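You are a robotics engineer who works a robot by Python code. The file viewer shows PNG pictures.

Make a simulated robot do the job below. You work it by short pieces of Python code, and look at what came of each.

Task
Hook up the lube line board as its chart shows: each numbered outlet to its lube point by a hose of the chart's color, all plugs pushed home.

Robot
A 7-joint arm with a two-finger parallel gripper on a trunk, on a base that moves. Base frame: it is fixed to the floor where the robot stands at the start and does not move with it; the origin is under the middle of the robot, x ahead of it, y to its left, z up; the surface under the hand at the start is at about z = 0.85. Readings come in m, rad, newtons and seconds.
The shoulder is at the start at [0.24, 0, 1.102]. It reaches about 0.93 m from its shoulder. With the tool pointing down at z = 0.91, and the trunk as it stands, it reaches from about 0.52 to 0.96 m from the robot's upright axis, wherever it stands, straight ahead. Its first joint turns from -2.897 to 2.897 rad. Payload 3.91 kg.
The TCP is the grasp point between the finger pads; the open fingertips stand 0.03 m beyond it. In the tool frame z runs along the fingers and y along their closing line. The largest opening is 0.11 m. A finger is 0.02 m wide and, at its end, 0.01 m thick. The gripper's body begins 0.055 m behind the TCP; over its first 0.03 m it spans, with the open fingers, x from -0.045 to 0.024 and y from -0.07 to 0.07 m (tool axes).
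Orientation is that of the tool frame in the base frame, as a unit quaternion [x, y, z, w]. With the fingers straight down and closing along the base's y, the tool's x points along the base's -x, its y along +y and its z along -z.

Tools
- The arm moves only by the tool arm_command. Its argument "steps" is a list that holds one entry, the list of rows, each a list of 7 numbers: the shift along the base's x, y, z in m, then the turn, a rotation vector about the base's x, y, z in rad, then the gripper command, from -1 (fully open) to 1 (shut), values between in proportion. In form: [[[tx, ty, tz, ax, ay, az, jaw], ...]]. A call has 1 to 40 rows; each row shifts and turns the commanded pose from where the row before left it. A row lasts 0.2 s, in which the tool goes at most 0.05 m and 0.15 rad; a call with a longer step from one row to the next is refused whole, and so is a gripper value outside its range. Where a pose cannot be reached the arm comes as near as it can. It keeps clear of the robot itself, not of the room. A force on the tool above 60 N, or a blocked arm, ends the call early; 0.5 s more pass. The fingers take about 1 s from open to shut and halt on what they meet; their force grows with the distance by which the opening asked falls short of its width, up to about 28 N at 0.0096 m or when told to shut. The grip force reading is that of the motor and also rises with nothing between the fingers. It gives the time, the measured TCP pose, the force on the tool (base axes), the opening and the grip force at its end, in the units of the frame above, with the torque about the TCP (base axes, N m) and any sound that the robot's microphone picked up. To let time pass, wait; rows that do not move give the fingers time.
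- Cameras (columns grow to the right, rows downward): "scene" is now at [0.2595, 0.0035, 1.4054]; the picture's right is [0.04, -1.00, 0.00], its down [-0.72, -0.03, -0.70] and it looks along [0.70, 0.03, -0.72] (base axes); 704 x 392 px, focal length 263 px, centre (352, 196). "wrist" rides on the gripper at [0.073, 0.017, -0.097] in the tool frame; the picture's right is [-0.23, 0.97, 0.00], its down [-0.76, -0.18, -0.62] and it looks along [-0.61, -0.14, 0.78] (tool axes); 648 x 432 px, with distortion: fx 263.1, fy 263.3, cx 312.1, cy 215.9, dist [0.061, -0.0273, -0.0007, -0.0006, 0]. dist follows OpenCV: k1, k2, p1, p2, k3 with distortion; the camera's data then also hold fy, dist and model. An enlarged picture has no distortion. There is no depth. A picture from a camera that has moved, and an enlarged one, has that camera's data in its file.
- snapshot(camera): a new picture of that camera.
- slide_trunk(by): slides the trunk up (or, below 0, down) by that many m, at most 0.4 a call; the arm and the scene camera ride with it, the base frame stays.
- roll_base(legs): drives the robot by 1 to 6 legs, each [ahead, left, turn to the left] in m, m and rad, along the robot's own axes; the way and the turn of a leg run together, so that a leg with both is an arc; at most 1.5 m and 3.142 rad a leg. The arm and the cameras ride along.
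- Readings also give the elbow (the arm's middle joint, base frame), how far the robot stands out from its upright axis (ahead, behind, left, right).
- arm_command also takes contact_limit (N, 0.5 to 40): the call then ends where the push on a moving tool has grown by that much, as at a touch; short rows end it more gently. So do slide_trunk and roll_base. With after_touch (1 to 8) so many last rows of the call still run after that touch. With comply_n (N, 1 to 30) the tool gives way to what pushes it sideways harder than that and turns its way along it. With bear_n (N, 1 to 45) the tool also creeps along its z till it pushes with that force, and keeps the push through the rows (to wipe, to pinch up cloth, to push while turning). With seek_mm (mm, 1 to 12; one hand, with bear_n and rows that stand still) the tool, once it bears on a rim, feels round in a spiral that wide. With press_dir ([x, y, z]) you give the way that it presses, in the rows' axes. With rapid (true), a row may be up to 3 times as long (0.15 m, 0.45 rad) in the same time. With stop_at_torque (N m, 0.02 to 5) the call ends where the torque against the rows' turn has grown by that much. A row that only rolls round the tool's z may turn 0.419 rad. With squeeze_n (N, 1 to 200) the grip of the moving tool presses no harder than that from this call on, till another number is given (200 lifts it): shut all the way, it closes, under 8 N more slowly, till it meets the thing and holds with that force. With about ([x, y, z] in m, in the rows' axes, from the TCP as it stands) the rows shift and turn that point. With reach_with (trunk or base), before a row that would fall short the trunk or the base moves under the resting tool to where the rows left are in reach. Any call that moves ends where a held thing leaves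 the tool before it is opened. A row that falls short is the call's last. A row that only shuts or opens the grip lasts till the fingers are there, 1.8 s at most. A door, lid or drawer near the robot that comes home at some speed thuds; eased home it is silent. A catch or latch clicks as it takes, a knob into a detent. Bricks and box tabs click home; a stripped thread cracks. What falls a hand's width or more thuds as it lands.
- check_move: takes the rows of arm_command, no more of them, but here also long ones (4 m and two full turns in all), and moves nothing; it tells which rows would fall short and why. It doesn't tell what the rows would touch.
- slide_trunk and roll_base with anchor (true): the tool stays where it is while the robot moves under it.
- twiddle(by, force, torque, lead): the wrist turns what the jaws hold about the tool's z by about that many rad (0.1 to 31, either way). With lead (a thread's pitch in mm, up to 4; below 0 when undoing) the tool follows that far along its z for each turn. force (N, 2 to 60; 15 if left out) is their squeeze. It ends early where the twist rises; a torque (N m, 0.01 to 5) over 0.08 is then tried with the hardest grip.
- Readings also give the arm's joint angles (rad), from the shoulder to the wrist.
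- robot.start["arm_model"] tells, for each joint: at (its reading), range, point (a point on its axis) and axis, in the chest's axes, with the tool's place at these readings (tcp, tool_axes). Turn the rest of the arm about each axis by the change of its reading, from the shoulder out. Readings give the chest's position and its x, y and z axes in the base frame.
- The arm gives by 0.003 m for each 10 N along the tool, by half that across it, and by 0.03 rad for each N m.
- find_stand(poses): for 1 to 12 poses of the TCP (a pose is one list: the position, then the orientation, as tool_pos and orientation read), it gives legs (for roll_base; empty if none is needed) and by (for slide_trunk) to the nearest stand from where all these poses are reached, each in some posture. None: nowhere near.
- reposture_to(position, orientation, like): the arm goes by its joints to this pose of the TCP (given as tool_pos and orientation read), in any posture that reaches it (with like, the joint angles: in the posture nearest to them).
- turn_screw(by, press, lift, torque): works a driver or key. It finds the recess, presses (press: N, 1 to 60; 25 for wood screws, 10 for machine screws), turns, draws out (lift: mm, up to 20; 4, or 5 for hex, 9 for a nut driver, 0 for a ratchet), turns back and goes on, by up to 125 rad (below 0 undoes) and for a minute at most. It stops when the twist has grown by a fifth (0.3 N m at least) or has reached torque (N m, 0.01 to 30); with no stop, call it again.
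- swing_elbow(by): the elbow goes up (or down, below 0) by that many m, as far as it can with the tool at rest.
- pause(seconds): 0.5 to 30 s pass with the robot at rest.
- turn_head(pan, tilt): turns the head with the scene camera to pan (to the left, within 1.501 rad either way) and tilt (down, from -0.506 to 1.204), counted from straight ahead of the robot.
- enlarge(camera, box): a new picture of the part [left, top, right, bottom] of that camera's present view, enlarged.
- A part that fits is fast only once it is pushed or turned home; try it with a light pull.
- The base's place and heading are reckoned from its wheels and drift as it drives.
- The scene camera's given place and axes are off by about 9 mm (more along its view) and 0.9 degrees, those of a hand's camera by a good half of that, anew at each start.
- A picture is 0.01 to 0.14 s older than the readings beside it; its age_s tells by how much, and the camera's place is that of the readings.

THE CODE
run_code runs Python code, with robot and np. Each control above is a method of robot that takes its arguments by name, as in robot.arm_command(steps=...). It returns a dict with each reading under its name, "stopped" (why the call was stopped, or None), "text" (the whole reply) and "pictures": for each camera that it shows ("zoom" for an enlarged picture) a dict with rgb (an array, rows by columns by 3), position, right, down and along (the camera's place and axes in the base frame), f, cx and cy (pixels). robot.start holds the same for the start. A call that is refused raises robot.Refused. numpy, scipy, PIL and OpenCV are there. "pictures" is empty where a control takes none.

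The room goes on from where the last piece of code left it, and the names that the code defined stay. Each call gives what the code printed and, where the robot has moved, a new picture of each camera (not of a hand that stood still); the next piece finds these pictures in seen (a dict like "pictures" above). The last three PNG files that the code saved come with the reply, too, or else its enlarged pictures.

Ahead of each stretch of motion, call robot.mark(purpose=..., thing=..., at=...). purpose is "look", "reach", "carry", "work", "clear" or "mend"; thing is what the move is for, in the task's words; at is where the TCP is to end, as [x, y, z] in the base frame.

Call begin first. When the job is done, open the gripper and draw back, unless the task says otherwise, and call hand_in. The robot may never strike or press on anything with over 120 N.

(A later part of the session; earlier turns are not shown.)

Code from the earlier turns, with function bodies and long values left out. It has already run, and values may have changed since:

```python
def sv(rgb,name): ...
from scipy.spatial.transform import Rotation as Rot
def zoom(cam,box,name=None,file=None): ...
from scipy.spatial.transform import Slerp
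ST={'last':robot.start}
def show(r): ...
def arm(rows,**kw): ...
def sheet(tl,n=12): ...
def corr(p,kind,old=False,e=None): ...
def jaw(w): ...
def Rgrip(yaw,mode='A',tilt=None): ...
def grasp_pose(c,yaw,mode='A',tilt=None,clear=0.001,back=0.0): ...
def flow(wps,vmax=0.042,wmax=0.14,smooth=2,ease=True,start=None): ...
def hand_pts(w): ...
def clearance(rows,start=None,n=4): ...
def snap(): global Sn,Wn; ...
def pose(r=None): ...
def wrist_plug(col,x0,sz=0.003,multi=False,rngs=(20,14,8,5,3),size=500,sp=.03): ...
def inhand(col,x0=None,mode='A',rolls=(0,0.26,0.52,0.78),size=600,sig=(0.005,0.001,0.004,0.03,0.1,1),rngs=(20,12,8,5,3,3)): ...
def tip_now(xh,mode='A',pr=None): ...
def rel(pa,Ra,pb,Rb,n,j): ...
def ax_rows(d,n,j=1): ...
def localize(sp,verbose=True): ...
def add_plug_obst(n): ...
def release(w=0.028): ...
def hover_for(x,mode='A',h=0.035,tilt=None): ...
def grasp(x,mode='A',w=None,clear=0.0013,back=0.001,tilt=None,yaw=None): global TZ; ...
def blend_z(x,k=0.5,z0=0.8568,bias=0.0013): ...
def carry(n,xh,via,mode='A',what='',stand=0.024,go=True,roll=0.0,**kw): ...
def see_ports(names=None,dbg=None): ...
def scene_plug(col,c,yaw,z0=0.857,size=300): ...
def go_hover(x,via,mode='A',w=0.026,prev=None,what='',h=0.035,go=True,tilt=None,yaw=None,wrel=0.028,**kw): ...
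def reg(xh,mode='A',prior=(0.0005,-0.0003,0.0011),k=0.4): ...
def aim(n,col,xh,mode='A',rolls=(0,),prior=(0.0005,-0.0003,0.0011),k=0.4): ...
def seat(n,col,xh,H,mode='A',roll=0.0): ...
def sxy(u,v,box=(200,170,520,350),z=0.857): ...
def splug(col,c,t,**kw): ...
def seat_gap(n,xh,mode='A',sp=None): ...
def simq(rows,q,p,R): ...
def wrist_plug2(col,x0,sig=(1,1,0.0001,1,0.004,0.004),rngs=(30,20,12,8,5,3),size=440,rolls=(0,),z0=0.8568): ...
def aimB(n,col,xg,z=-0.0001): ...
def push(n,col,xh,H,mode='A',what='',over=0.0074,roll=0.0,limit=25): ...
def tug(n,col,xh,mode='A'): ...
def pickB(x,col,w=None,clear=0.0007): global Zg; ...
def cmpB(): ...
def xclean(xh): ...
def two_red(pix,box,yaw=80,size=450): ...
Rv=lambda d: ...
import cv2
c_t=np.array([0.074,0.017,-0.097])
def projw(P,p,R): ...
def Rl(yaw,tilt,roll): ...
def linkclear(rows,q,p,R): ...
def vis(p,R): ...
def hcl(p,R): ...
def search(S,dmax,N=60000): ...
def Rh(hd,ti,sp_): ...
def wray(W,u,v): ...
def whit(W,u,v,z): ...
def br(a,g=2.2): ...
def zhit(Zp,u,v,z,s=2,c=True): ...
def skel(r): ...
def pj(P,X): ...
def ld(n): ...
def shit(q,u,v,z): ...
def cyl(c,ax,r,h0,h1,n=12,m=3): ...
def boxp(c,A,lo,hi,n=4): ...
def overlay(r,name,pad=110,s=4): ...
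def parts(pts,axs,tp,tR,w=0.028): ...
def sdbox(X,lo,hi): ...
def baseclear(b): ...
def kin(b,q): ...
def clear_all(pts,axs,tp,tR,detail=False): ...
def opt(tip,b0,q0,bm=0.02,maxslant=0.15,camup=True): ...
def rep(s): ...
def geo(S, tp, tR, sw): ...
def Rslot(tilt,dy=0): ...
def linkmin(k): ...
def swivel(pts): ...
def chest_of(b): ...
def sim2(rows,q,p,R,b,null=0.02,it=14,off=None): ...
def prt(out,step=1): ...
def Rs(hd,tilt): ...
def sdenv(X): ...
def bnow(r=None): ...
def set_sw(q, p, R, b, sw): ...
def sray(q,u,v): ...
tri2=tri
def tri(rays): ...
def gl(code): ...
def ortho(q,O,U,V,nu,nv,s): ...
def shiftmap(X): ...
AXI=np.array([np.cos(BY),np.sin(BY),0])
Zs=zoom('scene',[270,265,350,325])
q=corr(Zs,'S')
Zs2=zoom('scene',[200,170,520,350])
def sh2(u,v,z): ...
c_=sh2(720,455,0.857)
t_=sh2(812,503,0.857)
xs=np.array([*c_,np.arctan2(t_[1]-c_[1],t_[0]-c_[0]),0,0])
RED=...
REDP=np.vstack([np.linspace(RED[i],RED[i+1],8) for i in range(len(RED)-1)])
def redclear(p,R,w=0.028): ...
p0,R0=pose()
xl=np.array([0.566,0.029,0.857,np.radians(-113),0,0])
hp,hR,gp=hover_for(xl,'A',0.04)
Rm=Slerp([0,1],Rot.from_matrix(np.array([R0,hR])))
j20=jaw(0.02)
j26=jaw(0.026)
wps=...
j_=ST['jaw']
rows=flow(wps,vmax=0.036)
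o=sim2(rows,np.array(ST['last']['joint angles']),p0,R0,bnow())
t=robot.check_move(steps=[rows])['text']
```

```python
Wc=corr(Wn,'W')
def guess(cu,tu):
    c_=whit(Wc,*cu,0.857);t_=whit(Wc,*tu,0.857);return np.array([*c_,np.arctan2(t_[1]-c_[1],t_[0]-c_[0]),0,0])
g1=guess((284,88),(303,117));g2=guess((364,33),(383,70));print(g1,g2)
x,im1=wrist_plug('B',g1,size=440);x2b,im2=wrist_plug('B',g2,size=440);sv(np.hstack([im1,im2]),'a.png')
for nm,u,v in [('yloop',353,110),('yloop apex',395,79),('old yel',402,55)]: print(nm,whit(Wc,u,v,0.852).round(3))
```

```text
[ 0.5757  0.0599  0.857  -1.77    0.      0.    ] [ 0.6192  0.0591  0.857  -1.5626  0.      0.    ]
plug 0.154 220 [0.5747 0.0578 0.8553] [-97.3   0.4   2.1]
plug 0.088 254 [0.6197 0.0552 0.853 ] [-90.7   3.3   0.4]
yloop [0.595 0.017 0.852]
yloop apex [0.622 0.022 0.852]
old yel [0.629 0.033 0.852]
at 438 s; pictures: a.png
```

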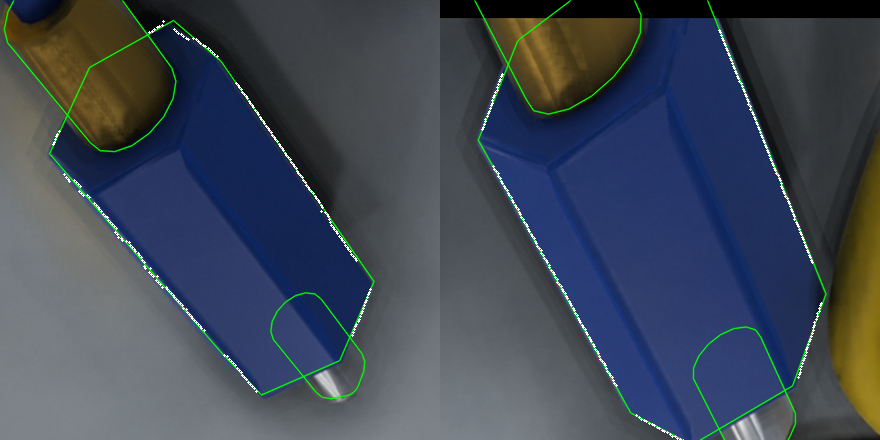

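```python
x,im1=wrist_plug('B',x,size=440,multi=True);sv(im1,'b.png')
x=blend_z(x);print(x,np.degrees(x[3]))
gp,gR=grasp_pose(x[:3],x[3]);print('red',redclear(gp,gR),redclear(gp+[0,0,0.05],gR))
```

```text
plug 0.13 224 [0.5747 0.0579 0.8554] [-97.2   0.6   2.6]
[ 0.5755  0.0589  0.8567 -1.6971  0.01    0.0461] -97.23894760256226
red 0.04728193602457799 0.04851784850489117
at 438 s; pictures: b.png
```

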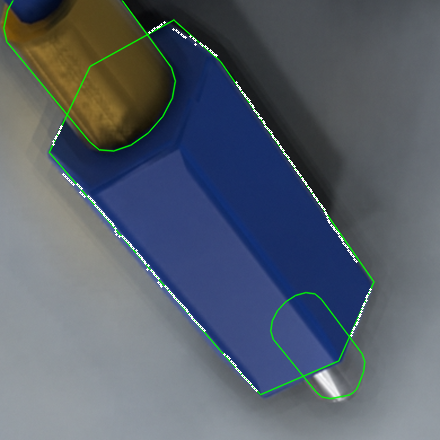

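```python
x[3]=np.radians(-99)
robot.mark(purpose='reach',thing='blue hose plug for outlet 1',at=list(map(float,gp)))
ok=grasp(x); print(ok)
xh,im=inhand('B',size=440); sv(im,'a.png')
```

```text
5 [('table', (0.001, 4)), ('wall', (0.1547, 3)), ('plugLPT', (0.1603, 0)), ('plugLPB', (0.1745, 0))]
width 0.0147 grip 28.1 force [0.6, -0.1, 0.5]
cam in tool [ 0.0732  0.0168 -0.098 ] fk [0.5796 0.0761 0.8833] read [0.5795, 0.0753, 0.8817]
True
in hand 0.5 133 [ 2.44 -0.16  0.02] [2.  1.5 4.8] tip [25.42  0.63  0.61]
at 441 s; pictures: scene, wrist, a.png
```

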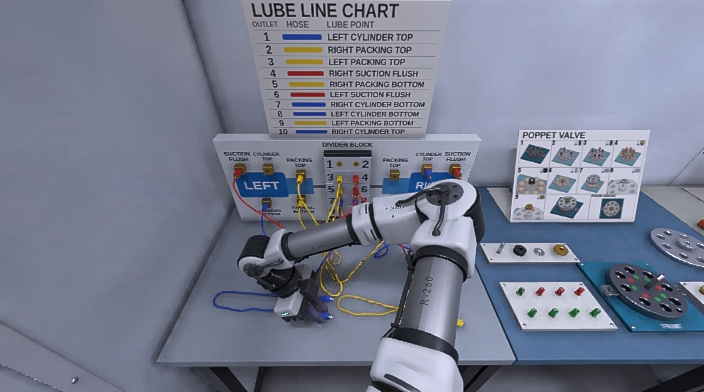

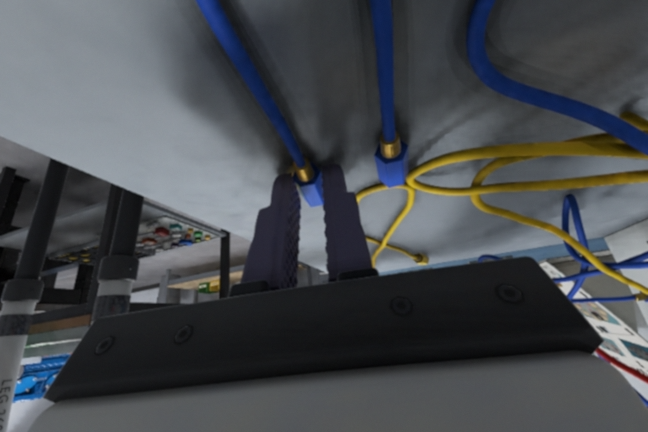

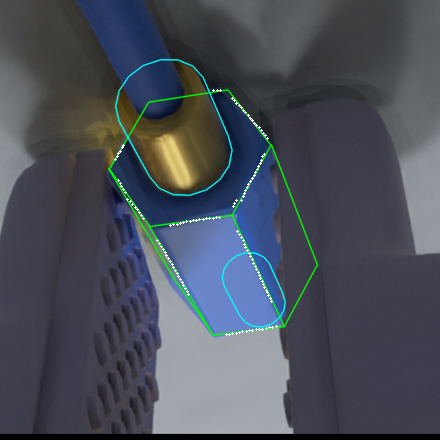

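```python
xh=reg(xh,k=0.4); xh[4]*=0.5; xh[3]*=0.4; p0,R0=pose(); print(xh)
via=[(p0+[-0.003,0.0,0.09],Rgrip(np.radians(-92))),(np.array([0.61,0.04,1.09]),Rgrip(np.radians(-55))),(np.array([0.71,0.03,1.135]),Rgrip(np.radians(-10)))]
rows=carry('1',xh,via,what='blue hose plug to outlet 1',go=False,stand=0.026)
o=sim2(rows,np.array(ST['last']['joint angles']),p0,R0,bnow());print('red',[round(redclear(x_['p'],x_['R']),3) for x_ in o],max(x_['q'][3] for x_ in o))
rows=carry('1',xh,via,what='blue hose plug to outlet 1',stand=0.026)
dbg=[];sp=see_ports(['1','2','RPT','LCT'],dbg=dbg);print(sp);sv(sheet(dbg,4),'a.png')
```

```text
[ 0.0013 -0.      0.0006  0.0137  0.0129  0.084 ]
18 [('plug3', (0.0315, 16)), ('plug4', (0.0357, 16)), ('block', (0.0387, 16)), ('table', (0.0421, 0))] every row is in reach
red [np.float64(0.042), np.float64(0.048), np.float64(0.056), np.float64(0.065), np.float64(0.079), np.float64(0.098), np.float64(0.112), np.float64(0.115), np.float64(0.114), np.float64(0.109), np.float64(0.106), np.float64(0.106), np.float64(0.107), np.float64(0.105), np.float64(0.099), np.float64(0.094), np.float64(0.087), np.float64(0.085)] 2.307231880319692
18 [('plug3', (0.0315, 16)), ('plug4', (0.0357, 16)), ('block', (0.0387, 16)), ('table', (0.0421, 0))] every row is in reach
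{'stopped': None, 'time': 445.4, 'tool_pos': [0.8232, 0.0279, 1.1127], 'orientation': [0.002, 0.967, 0.001, 0.253], 'contact_force': [0.1, 0.7, 0.1], 'moment': [-0.02, 0.05, 0.0], 'width': 0.0146, 'grip_force': 27.5, 'joint angles': [0.869, 1.782, -1.401, 1.806, -1.749, 1.396, -2.142], 'elbow': [0.4965, -0.2489, 1.243]}
{"joints allow a turn about the tool's z of": [5.411, -0.873]}
cam in tool [ 0.0727  0.0177 -0.0967] fk [0.8225 0.0294 1.1127] read [0.8232, 0.0279, 1.1127]
seen {'1': (0.0, 1.6), 'RPT': (0.3, 1.6), 'LCT': (-0.6, 1.7)}
{'1': (array([0.8874, 0.0296, 1.0893]), np.float64(0.003308840263884564)), 'RPT': (array([ 0.889 , -0.1281,  1.0463]), np.float64(0.0031551437516685456)), 'LCT': (array([0.8858, 0.2312, 1.0661]), np.float64(0.0032006528094960184))}
at 446 s; pictures: scene, wrist, a.png
```

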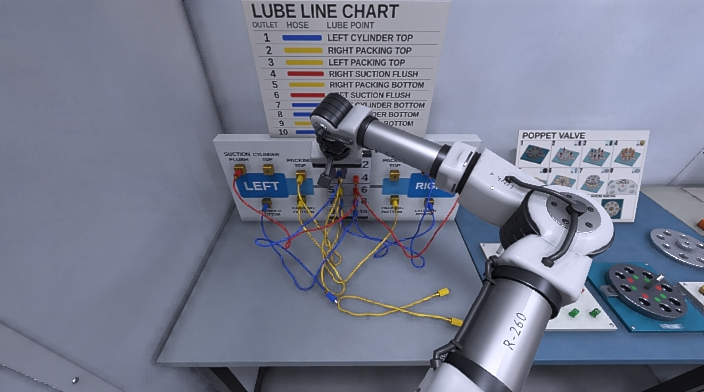

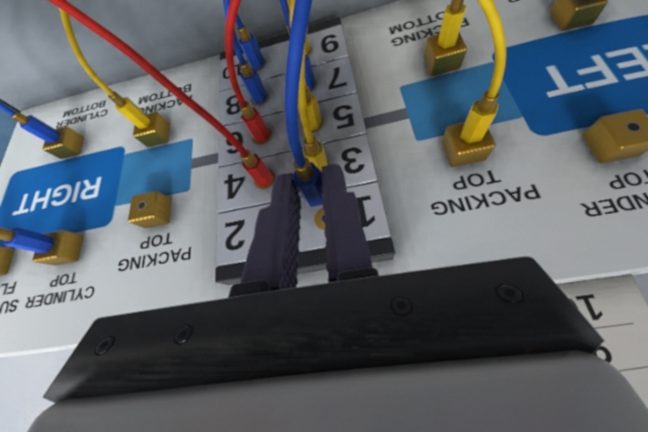

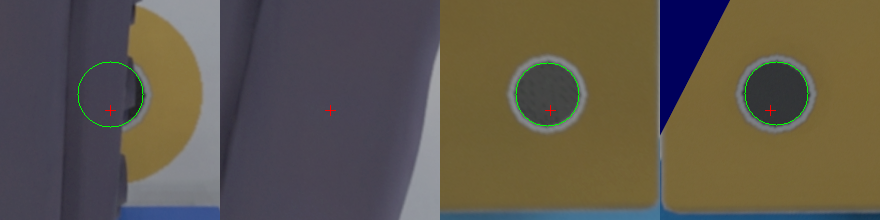

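```python
xh,H=aim('1','B',xh,k=0.4,prior=(0.001,-0.0003,0.0008)); print(xh,H)
```

```text
in hand 0.48 171 [ 2.   -0.32  0.07] [1.9 1.6 0.4] tip [24.98  0.46  0.7 ]
used [ 1.36 -0.23  0.42]
seen {'LCT': (-0.6, 1.7), 'RPT': (0.3, 1.6)}
seen {'1': (0.1, 1.6)}
view shift mm [-0.34 -0.15 -1.26] deg [0.01 0.05 0.04] cost 0.7
tip - hole mm [-25.55  -0.58  -1.34]
[ 0.0014 -0.0002  0.0004  0.0339  0.0275  0.0065] [0.8878 0.0296 1.0891]
at 446 s; pictures: a.png
```

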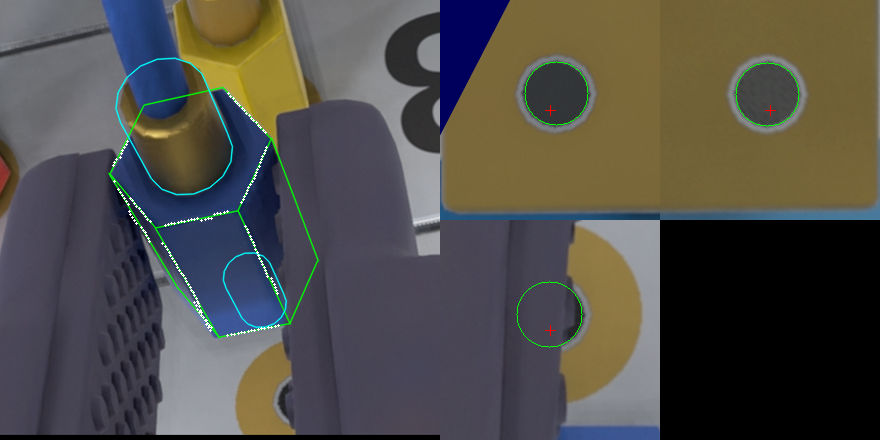

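```python
def tug(n,col,xh,mode='A'):
    r=ST['last'];f=np.array(r.get('mean force') or r['contact_force'])@AXI
    d=(f-4.0)*0.00036-0.0008
    r=arm(ax_rows(d,3)+ax_rows(0,2));print('tug',round(d*1000,1),r.get('mean force'),r.get('heard'),r['stopped']);snap()
    x2,im=inhand(col,xh,mode,rolls=(0,),size=440);g=seat_gap(n,x2,mode);return (np.array(r['mean force'])@AXI),g
xh[3]*=0.6; xh[4]*=0.6
seat('1','B',xh,H,'A')
```

```text
push: None [-13.2, -1.1, -0.6] [-13.25, -1.5, -0.93] heard snap
cam in tool [ 0.0742  0.0176 -0.0986] fk [0.8591 0.0301 1.1152] read [0.8607, 0.0294, 1.1136]
in hand 0.46 166 [ 2.28 -0.27 -0.06] [ 1.3 -0.1  0.9] tip [25.28  0.23 -0.09]
seen {'2': (-0.3, 1.2), 'RPT': (-1.3, 1.1)}
view shift mm [ 0.75 -0.33 -1.5 ] deg [0.11 0.01 0.07] cost 1.2
face-port mm (by size) [ 1.62  0.42 -0.57] gap on axis mm -0.79 miss 0.54
tug -7.0 [2.45, -0.01, -0.64] None None
cam in tool [ 0.071   0.016  -0.0951] fk [0.8593 0.0298 1.1142] read [0.8579, 0.0298, 1.114]
in hand 0.47 167 [ 2.43 -0.35 -0.13] [ 1.  -0.   0.5] tip [25.43  0.05 -0.14]
seen {'2': (-0.5, 1.4), 'RPT': (0.2, 1.6)}
view shift mm [-0.63  0.81 -0.92] deg [-0.03  0.06  0.01] cost 0.7
face-port mm (by size) [ 2.38 -0.02 -0.92] gap on axis mm -0.67 miss 0.19
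SEATED 1
at 450 s; pictures: scene, wrist, a.png, b.png
```

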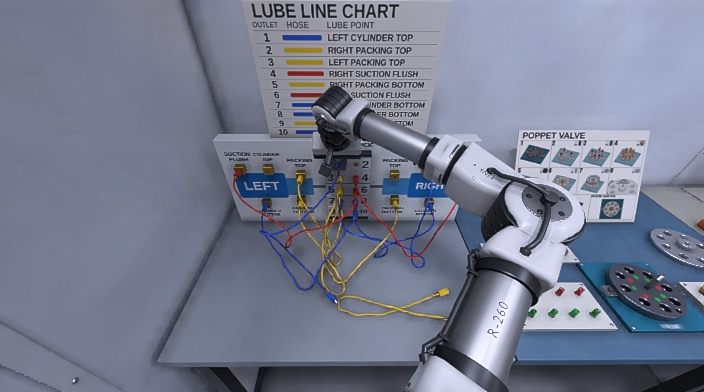

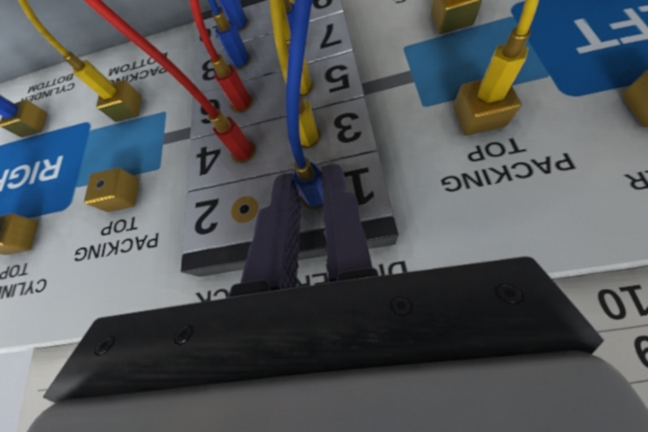

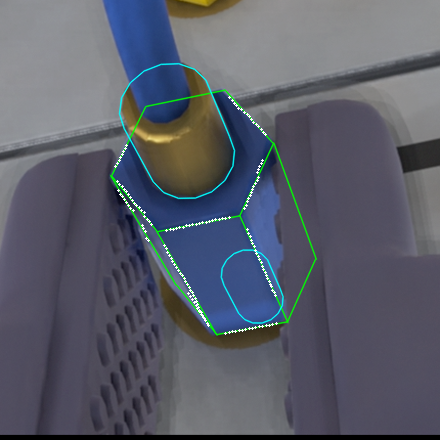

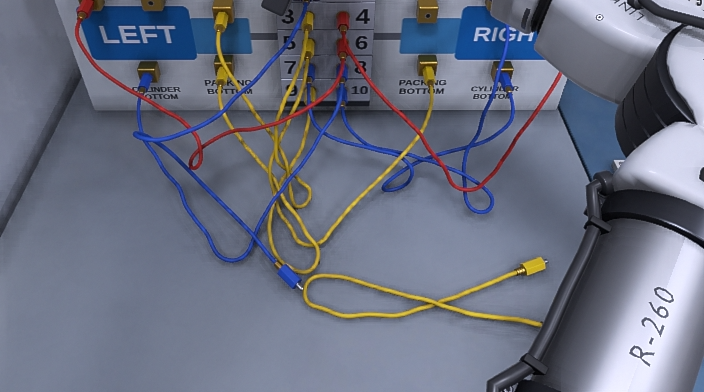

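```python
Zs=zoom('scene',[300,270,370,320]);q=corr(Zs,'S');sv(cv2.resize(Zs['rgb'],None,fx=2,fy=2,interpolation=cv2.INTER_CUBIC),'a.png')
res_=splug('B',(289,276),(301,288));print(res_[0] if isinstance(res_,tuple) else res_)
```

```text
scene plug 0.25 48 [0.6263 0.0454 0.857 ] [-134.9    0.     0. ]
[ 0.6263  0.0454  0.857  -2.3541  0.      0.0003]
at 450 s; pictures: a.png
```

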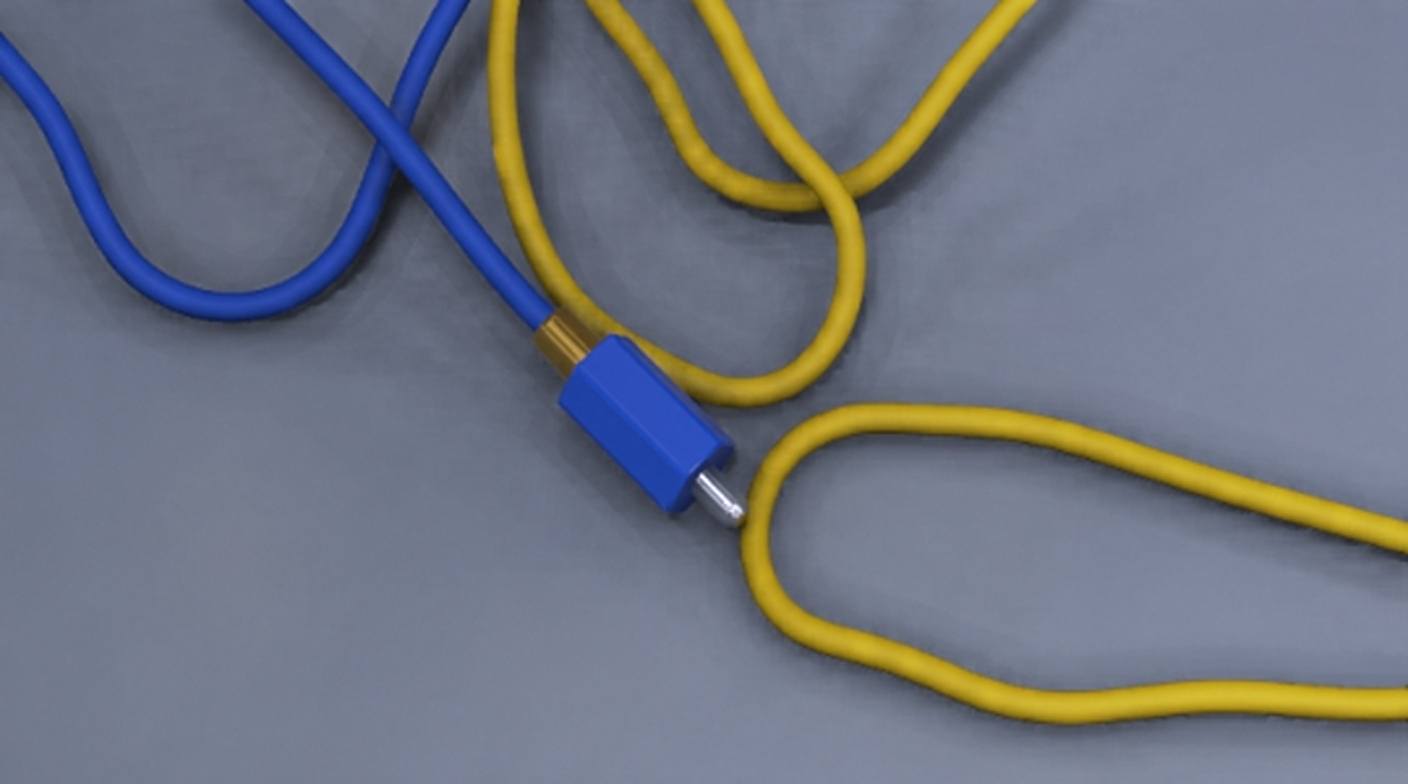

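```python
xb=res_[0] if isinstance(res_,tuple) else res_
Sc=corr(Sn,'S')
for nm,uv_ in [('bulge',(261,231)),('V',(288,246)),('V2',(290,237))]: print(nm,[shit(Sc,*uv_,z).round(3).tolist() for z in (0.9,0.95,1.0)])
RED[2]=[0.76,0.2,0.965];RED[3]=[0.69,0.145,0.99];REDP=np.vstack([np.linspace(RED[i],RED[i+1],8) for i in range(len(RED)-1)])
for yw in (-105,-95,-88):
    gp,gR=grasp_pose(xb[:3],np.radians(yw));print(yw,[round(redclear(gp+[0,0,h],gR),3) for h in (0.005,0.035,0.07,0.1)])
via=[(np.array([0.73,0.03,1.16]),Rgrip(np.radians(-15))),(np.array([0.625,0.03,1.11]),Rgrip(np.radians(-70))),(np.array([0.612,0.04,1.01]),Rgrip(np.radians(-92)))]
rows=go_hover(xb,via,'A',w=0.04,prev='1',what='blue hose plug for LEFT CYLINDER TOP',yaw=np.radians(-95),go=False)
o=sim2(rows,np.array(ST['last']['joint angles']),*pose(),bnow());print('red',[float(round(redclear(x_['p'],x_['R']),3)) for x_ in o])
```

```text
bulge [[0.812, 0.266, 0.9], [0.765, 0.242, 0.95], [0.719, 0.219, 1.0]]
V [[0.755, 0.174, 0.9], [0.713, 0.159, 0.95], [0.672, 0.143, 1.0]]
V2 [[0.789, 0.175, 0.9], [0.744, 0.159, 0.95], [0.7, 0.144, 1.0]]
-105 [np.float64(0.009), np.float64(0.008), np.float64(0.01), np.float64(0.028)]
-95 [np.float64(0.01), np.float64(0.013), np.float64(0.024), np.float64(0.036)]
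-88 [np.float64(0.012), np.float64(0.016), np.float64(0.026), np.float64(0.038)]
19 [('table', (0.036, 16)), ('block', (0.0395, 0)), ('board', (0.0609, 0)), ('chart', (0.0671, 0))] every row is in reach
red [0.096, 0.11, 0.125, 0.136, 0.132, 0.128, 0.124, 0.121, 0.12, 0.12, 0.123, 0.124, 0.117, 0.101, 0.065, 0.035, 0.022, 0.014, 0.013]
at 450 s; pictures: scene, wrist
```

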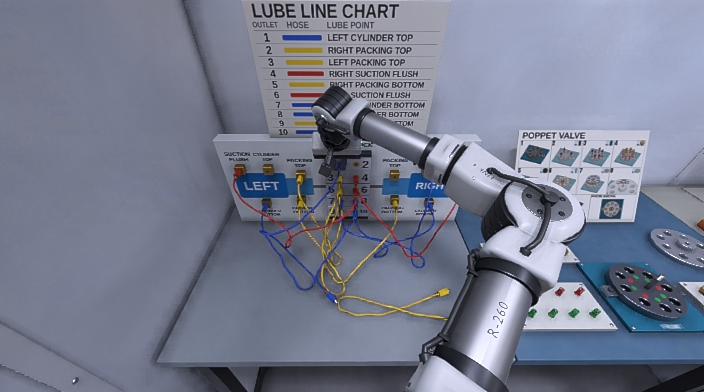

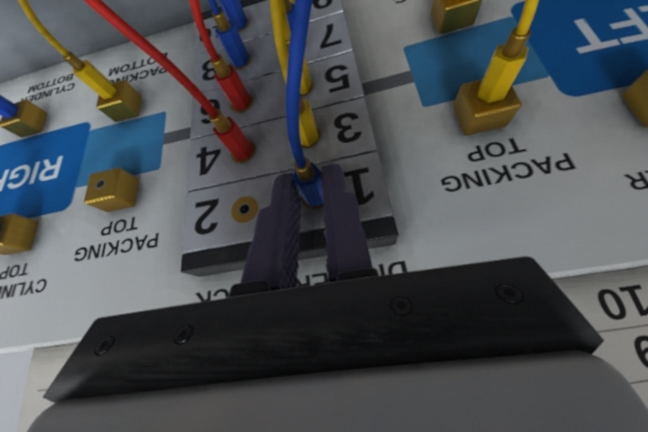

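```python
xb2=np.array(xb);xb2[0]-=0.003
rows=go_hover(xb2,via,'A',w=0.04,prev='1',what='blue hose plug for LEFT CYLINDER TOP',yaw=np.radians(-95))
x,im1=wrist_plug('B',xb,size=440,multi=True)
Za=zoom('wrist',[230,50,440,190]);sv(cv2.resize(br(Za['rgb'],1.5),None,fx=2,fy=2,interpolation=cv2.INTER_CUBIC),'a.png');sv(im1,'b.png')
```

```text
19 [('table', (0.036, 16)), ('block', (0.0394, 0)), ('board', (0.0608, 0)), ('chart', (0.067, 0))] every row is in reach
released 0.0278 [-0.1, -0.7, 0.9] None
{'stopped': None, 'time': 455.3, 'tool_pos': [0.6218, 0.0621, 0.9161], 'orientation': [0.715, 0.65, -0.191, 0.176], 'contact_force': [-0.5, 0.6, 0.1], 'moment': [-0.02, 0.0, -0.01], 'width': 0.0398, 'grip_force': 0.0, 'joint angles': [0.567, 1.785, -1.887, 2.053, -1.532, 1.719, -0.021], 'elbow': [0.5603, -0.163, 1.2258]}
{"joints allow a turn about the tool's z of": [2.967, -2.967]}
cam in tool [ 0.0737  0.0179 -0.0959] fk [0.6225 0.0621 0.9159] read [0.6218, 0.0621, 0.9161]
plug 0.189 177 [0.6248 0.0415 0.8542] [-134.6   -4.3   -0.2]
at 455 s; pictures: scene, wrist, a.png, b.png
```

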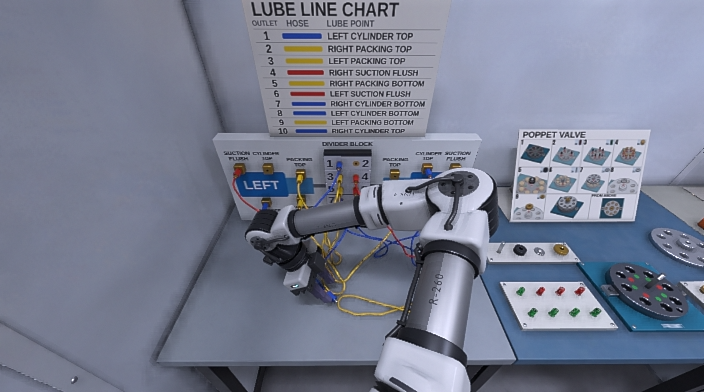

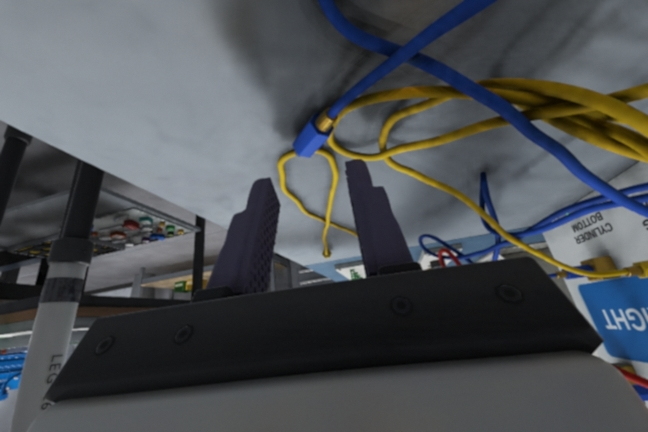

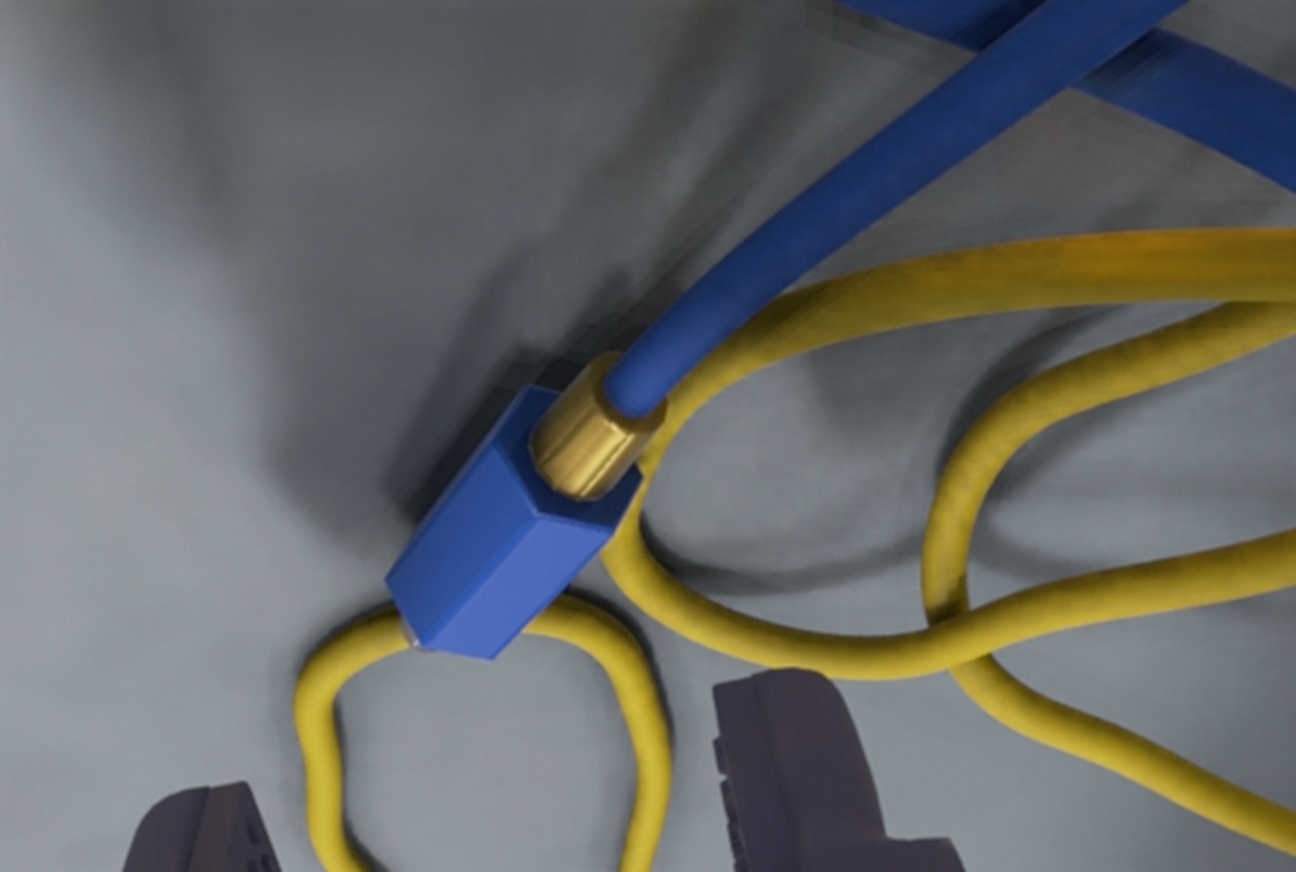

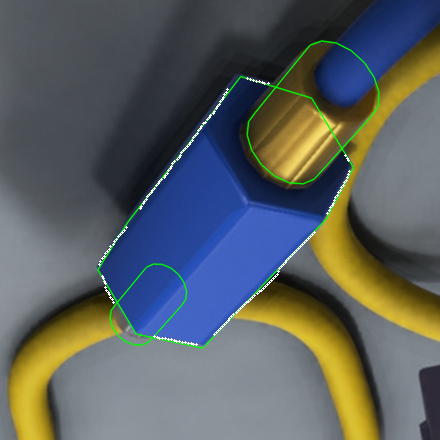

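```python
qw=corr(Za,'W')
def curve3(sc_pts,w_pts):
    wp=np.array(w_pts,float);wp=np.vstack([np.linspace(wp[i],wp[i+1],30) for i in range(len(wp)-1)])
    for u,v in sc_pts:
        zs=np.arange(0.845,0.90,0.0002);X=np.array([shit(q,u/2,v/2,z) for z in zs]);uv=pj(qw,X)[0]*2
        d=np.linalg.norm(uv[:,None]-wp[None],axis=2).min(1);i=d.argmin();print((u,v),X[i].round(4),round(d[i],1))
curve3([(503,60),(508,160),(530,245),(570,300),(620,335),(690,378),(750,392),(815,362),(848,290),(840,210)],[(1296,265),(1100,268),(950,280),(820,310),(730,355),(660,425),(625,500),(622,550),(655,595),(740,640),(850,658),(950,642),(1100,595),(1296,555)])
print('blue');curve3([(540,320),(470,230),(400,140),(300,40)],[(630,390),(720,300),(830,205),(950,110),(1100,10)])
xx=blend_z(x,z0=0.8575);print(xx)
```

```text
(503, 60) [0.6674 0.0698 0.8964] 0.4
(508, 160) [0.6681 0.071  0.8666] 1.3
(530, 245) [0.655  0.0664 0.862 ] 1.6
(570, 300) [0.638  0.0577 0.8734] 0.6
(620, 335) [0.6371 0.05   0.8646] 0.5
(690, 378) [0.6381 0.0392 0.85  ] 0.4
(750, 392) [0.6347 0.0291 0.8516] 0.8
(815, 362) [0.6393 0.0185 0.8532] 1.6
(848, 290) [0.6496 0.0132 0.8578] 0.8
(840, 210) [0.6616 0.0148 0.8626] 0.4
blue
(540, 320) [0.6422 0.0638 0.8604] 1.2
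(470, 230) [0.6571 0.0766 0.863 ] 1.2
(400, 140) [0.6706 0.0894 0.8684] 0.7
(300, 40) [0.6767 0.1051 0.888 ] 107.2
[ 0.6254  0.0443  0.8565 -2.3497 -0.0753 -0.003 ]
at 455 s; pictures: none, as the robot has not moved
```

```python
yw=np.radians(-98);gp,gR=grasp_pose(np.array([0.6245,0.0425,0.857]),yw,'A',clear=0.0052,back=0.0);j40=jaw(0.04)
rows=flow([(gp+[0,0,0.016],gR,j40),(gp,gR,j40,0.6)],vmax=0.016,smooth=1)
r=arm(rows,contact_limit=4);show(r)
if not r['stopped']:
    r=arm([[0,0,0,0,0,0,1]],squeeze_n=8);print('width',r['width'],r['grip_force'],r['contact_force'])
snap()
Za=zoom('wrist',[230,110,410,230]);sv(cv2.resize(br(Za['rgb'],1.5),None,fx=2,fy=2,interpolation=cv2.INTER_CUBIC),'a.png')
```

```text
{'stopped': None, 'time': 456.9, 'tool_pos': [0.6256, 0.0575, 0.8864], 'orientation': [0.727, 0.635, -0.198, 0.17], 'contact_force': [-0.1, 0.1, -0.1], 'moment': [-0.01, 0.03, -0.01], 'width': 0.0398, 'grip_force': 0.0, 'joint angles': [0.559, 1.74, -1.943, 2.016, -1.567, 1.691, 0.003], 'elbow': [0.5603, -0.1645, 1.2095]}
{"joints allow a turn about the tool's z of": [2.967, -2.967]}
width 0.0161 6.3 [0.4, 0.2, 0.9]
cam in tool [ 0.0725  0.0173 -0.0964] fk [0.626  0.0566 0.8874] read [0.6257, 0.0574, 0.8868]
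at 462 s; pictures: scene, wrist, a.png
```

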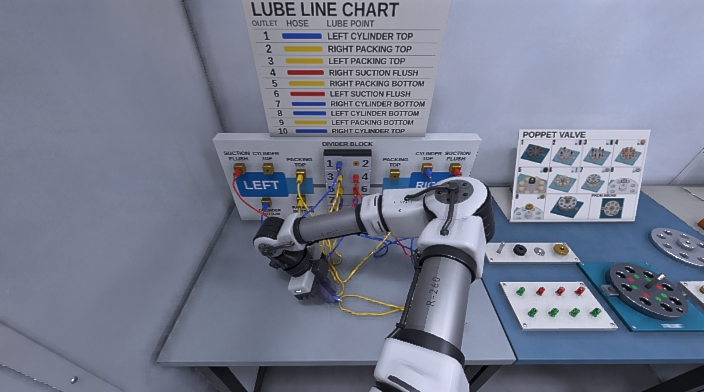

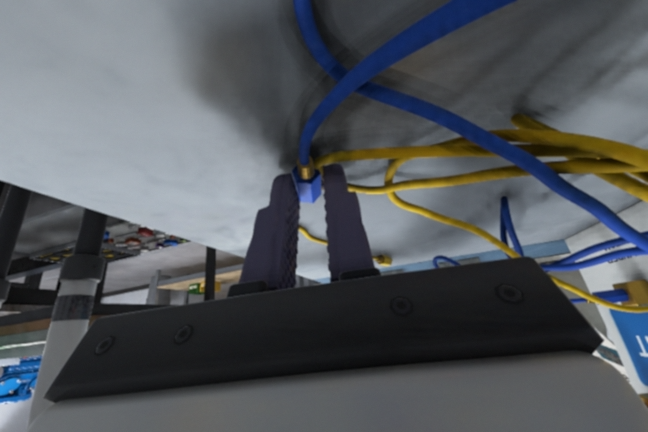

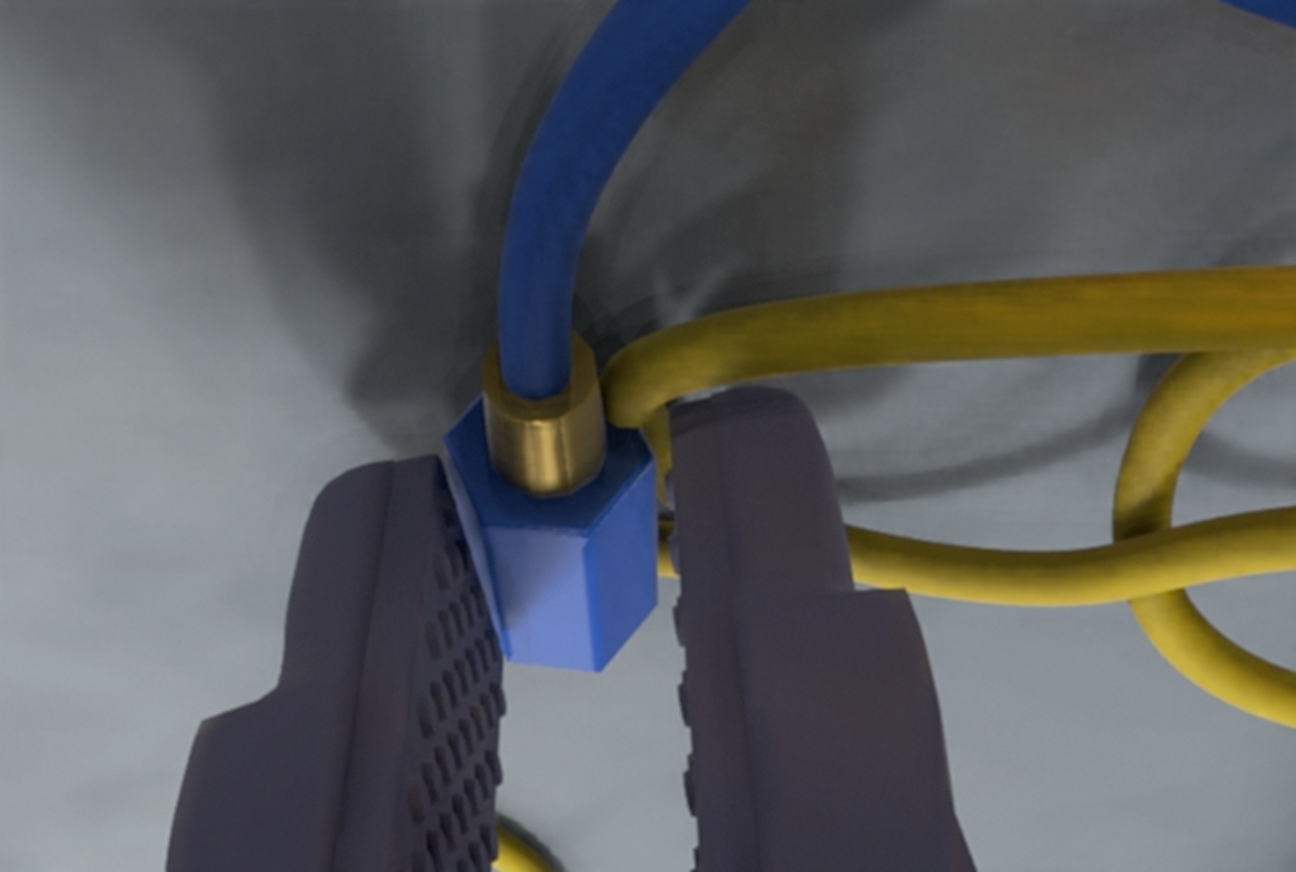

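```python
robot.mark(purpose='carry',thing='blue hose plug, clear of the yellow loop',at=list(map(float,pose()[0]+[-0.03,0.008,0])))
r=arm([[-0.002,0.001,0.002,0,0,0,1],[-0.006,0.002,0.001,0,0,0,1],[-0.008,0.002,0,0,0,0,1],[-0.008,0.002,0,0,0,0,1],[-0.006,0.001,-0.001,0,0,0,1]],contact_limit=2);show(r);snap()
Za=zoom('wrist',[230,110,410,230]);sv(cv2.resize(br(Za['rgb'],1.5),None,fx=2,fy=2,interpolation=cv2.INTER_CUBIC),'a.png')
```

```text
{'stopped': "stopped in row 3: the force on the tool changed by as much as was asked; the commanded pose now lies on the row's line, as far along as the tool got", 'time': 463.9, 'tool_pos': [0.619, 0.06, 0.8908], 'orientation': [0.728, 0.636, -0.194, 0.168], 'contact_force': [2.1, 0.0, 0.0], 'moment': [0.03, -0.06, 0.0], 'width': 0.0162, 'grip_force': 6.4, 'joint angles': [0.564, 1.747, -1.934, 2.039, -1.559, 1.688, 0.021], 'elbow': [0.5605, -0.165, 1.2094]}
{"joints allow a turn about the tool's z of": [2.967, -2.967], 'stopped in row 3': "the force on the tool changed by as much as was asked; the commanded pose now lies on the row's line, as far along as the tool got"}
cam in tool [ 0.073   0.0176 -0.0955] fk [0.6192 0.0587 0.89  ] read [0.619, 0.06, 0.8908]
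at 464 s; pictures: scene, wrist, a.png
```

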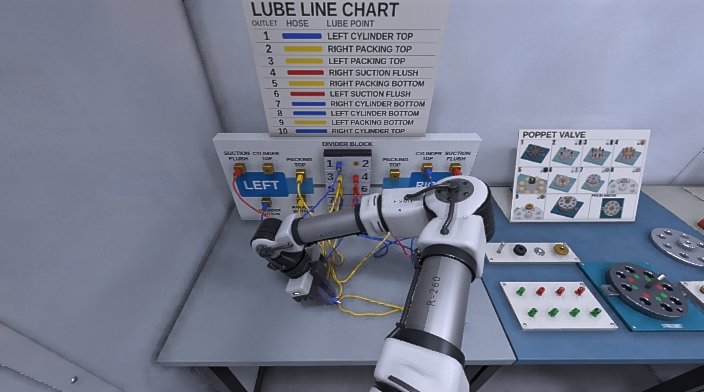

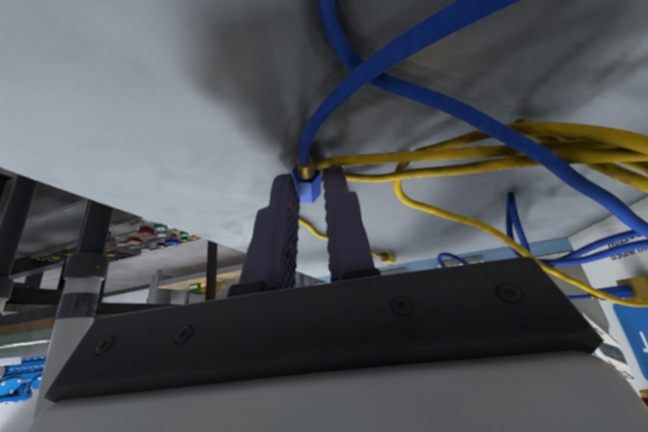

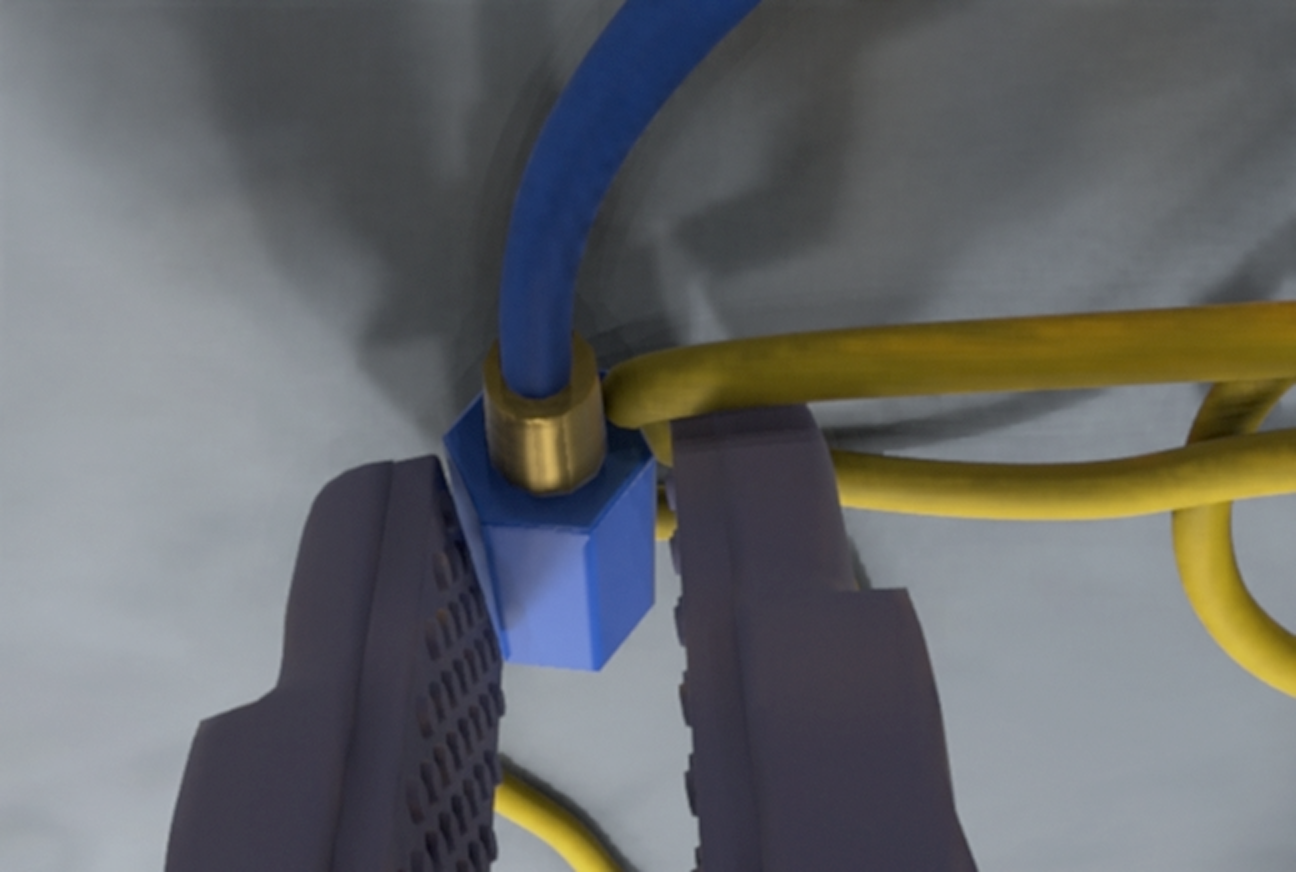

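```python
robot.mark(purpose='mend',thing='free the yellow loop caught with the blue hose plug',at=list(map(float,pose()[0]+[0,0.012,0.028])))
r=arm([[0.0005,0.006,-0.001,0,0,0,1],[0,0.006,-0.002,0,0,0,1]],contact_limit=3);print(r['stopped'],r['contact_force'])
j32=jaw(0.032)
r=arm([[0,0,0,0,0,0,j32]],squeeze_n=200);print(r['width'],r['contact_force'])
r=arm([[0.002,0,0.006,0,0,0,j32],[0,0,0.012,0,0,0,j32],[-0.002,0,0.012,0,0,0,j32]]);show(r);snap()
Za=zoom('wrist',[230,50,440,190]);sv(cv2.resize(br(Za['rgb'],1.5),None,fx=2,fy=2,interpolation=cv2.INTER_CUBIC),'a.png')
```

```text
None [2.6, -1.7, 1.4]
0.0321 [-0.7, 0.1, 0.6]
{'stopped': None, 'time': 467.4, 'tool_pos': [0.6188, 0.0721, 0.9184], 'orientation': [0.729, 0.634, -0.195, 0.169], 'contact_force': [0.1, -0.7, 0.0], 'moment': [-0.01, -0.02, -0.01], 'width': 0.0321, 'grip_force': 0.1, 'joint angles': [0.548, 1.784, -1.88, 2.04, -1.496, 1.723, 0.028], 'elbow': [0.5585, -0.1594, 1.222]}
{"joints allow a turn about the tool's z of": [2.967, -2.967]}
cam in tool [ 0.0726  0.0168 -0.0961] fk [0.6185 0.0708 0.9181] read [0.6188, 0.0721, 0.9184]
at 467 s; pictures: scene, wrist, a.png
```

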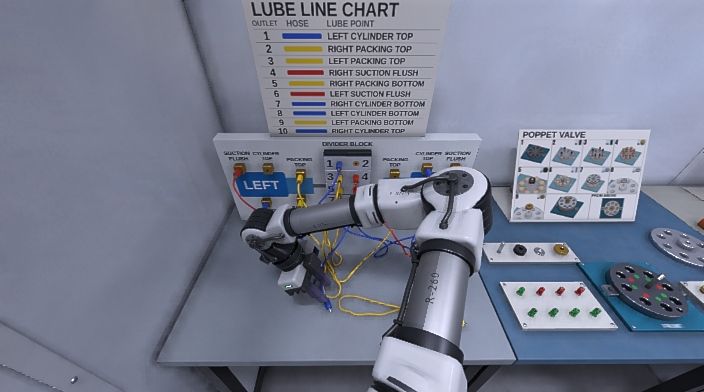

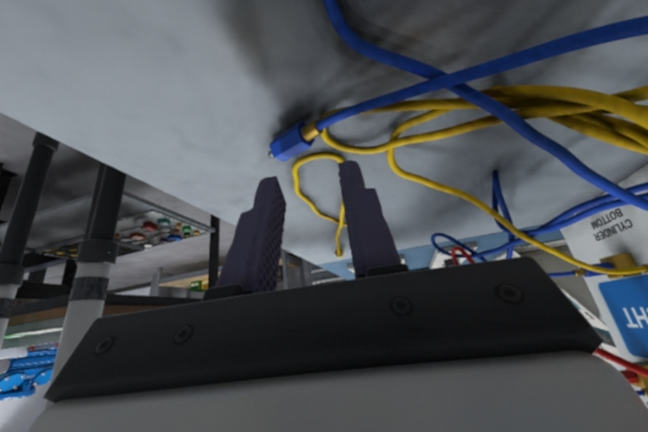

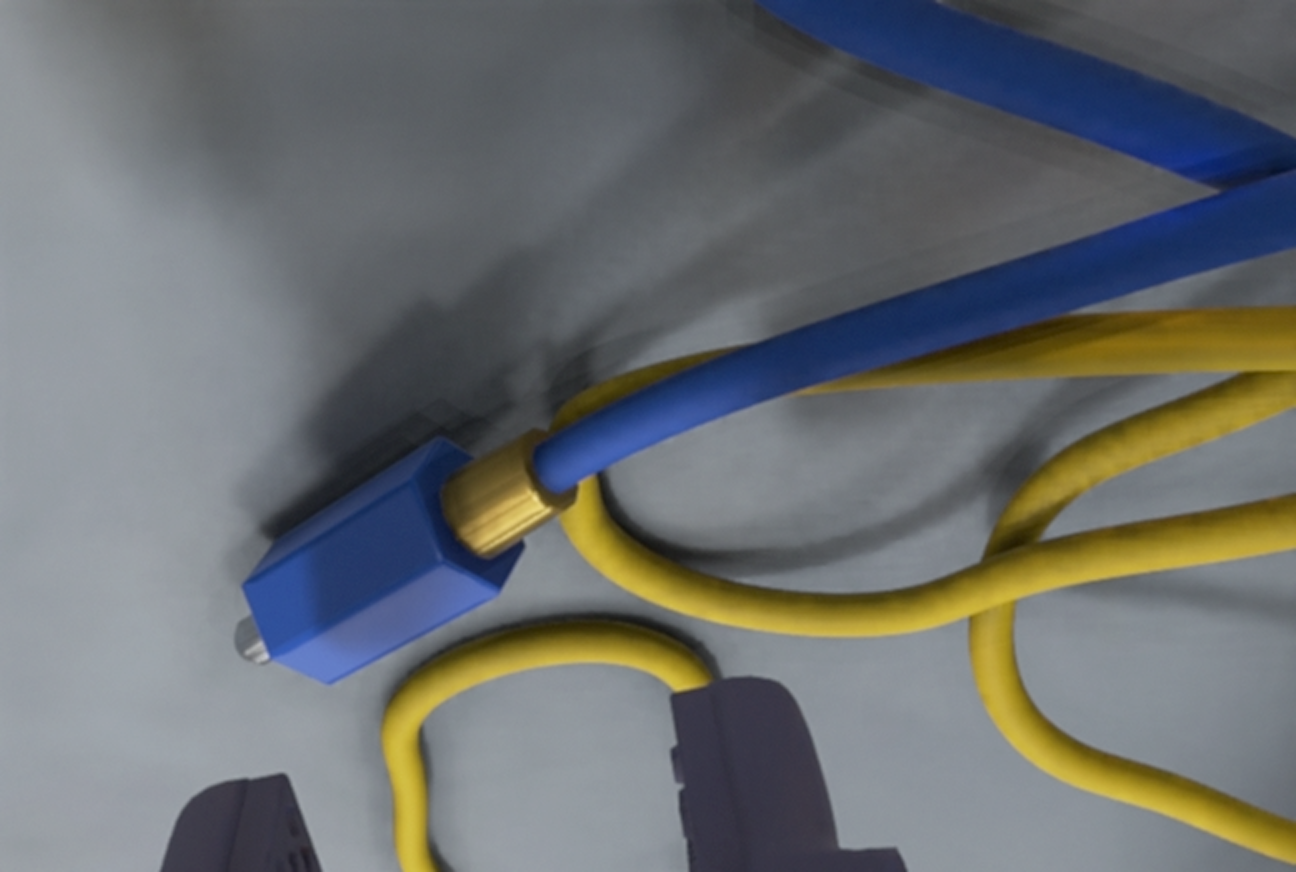

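```python
Wc=corr(Wn,'W');qw=corr(Za,'W')
c_=zhit(Za,385,560,0.8575);t_=zhit(Za,245,642,0.856)
x,im1=wrist_plug('B',[*c_,np.arctan2(*(t_-c_)[[1,0]]),0,0],size=440,multi=True);sv(im1,'b.png');x=blend_z(x,z0=0.8575);print(x,np.degrees(x[3:]))
OY=np.array([zhit(Za,u,v,z) for u,v,z in [(700,372,0.857),(610,398,0.854),(572,440,0.853),(583,520,0.852),(640,578,0.852),(740,605,0.854)]]);print(OY.round(4))
NY=np.array([zhit(Za,u,v,0.852) for u,v in [(415,860),(402,730),(450,672),(560,642),(660,652),(700,685)]]);print(NY.round(4))
Zs=zoom('scene',[300,275,370,325]);q=corr(Zs,'S');sv(cv2.resize(Zs['rgb'],None,fx=2,fy=2,interpolation=cv2.INTER_CUBIC),'a.png')
for yw in (-150,-135,-120,-110):
    gp,gR=grasp_pose(x[:3],np.radians(yw));k=geo(kin(bnow(),ST['last']['joint angles'])[0][1],gp,gR,np.radians(80));o=parts(*k)
    print(yw,{n_:round(float(min(np.linalg.norm((X+[0,0,h])[:,None]-REDP[None],axis=2).min() for h in (0,0.015,0.03))),3) for n_,X in o.items() if n_ in('wcyl','flange','body','cam','fork')},(gp+gR@c_t).round(3))
```

```text
plug 0.152 171 [0.6053 0.0511 0.8568] [-156.7   -5.8   -2.4]
[ 0.6057  0.0524  0.8578 -2.7352 -0.1004 -0.0414] [-156.7139   -5.7534   -2.3729]
[[0.642  0.0638 0.857 ]
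 [0.6332 0.061  0.854 ]
 [0.628  0.0561 0.853 ]
 [0.6253 0.0429 0.852 ]
 [0.6283 0.0304 0.852 ]
 [0.6379 0.0229 0.854 ]]
[[ 0.5812 -0.0184  0.852 ]
 [ 0.5929  0.0146  0.852 ]
 [ 0.6028  0.0236  0.852 ]
 [ 0.6166  0.0231  0.852 ]
 [ 0.6268  0.0154  0.852 ]
 [ 0.6297  0.006   0.852 ]]
-150 {'wcyl': 0.02, 'fork': 0.044, 'flange': 0.008, 'body': 0.032, 'cam': 0.024} [0.725 0.101 0.929]
-135 {'wcyl': 0.027, 'fork': 0.043, 'flange': 0.012, 'body': 0.029, 'cam': 0.009} [0.708 0.131 0.929]
-120 {'wcyl': 0.033, 'fork': 0.048, 'flange': 0.017, 'body': 0.019, 'cam': 0.004} [0.684 0.154 0.929]
-110 {'wcyl': 0.038, 'fork': 0.054, 'flange': 0.025, 'body': 0.017, 'cam': 0.027} [0.665 0.166 0.929]
at 467 s; pictures: b.png, a.png
```

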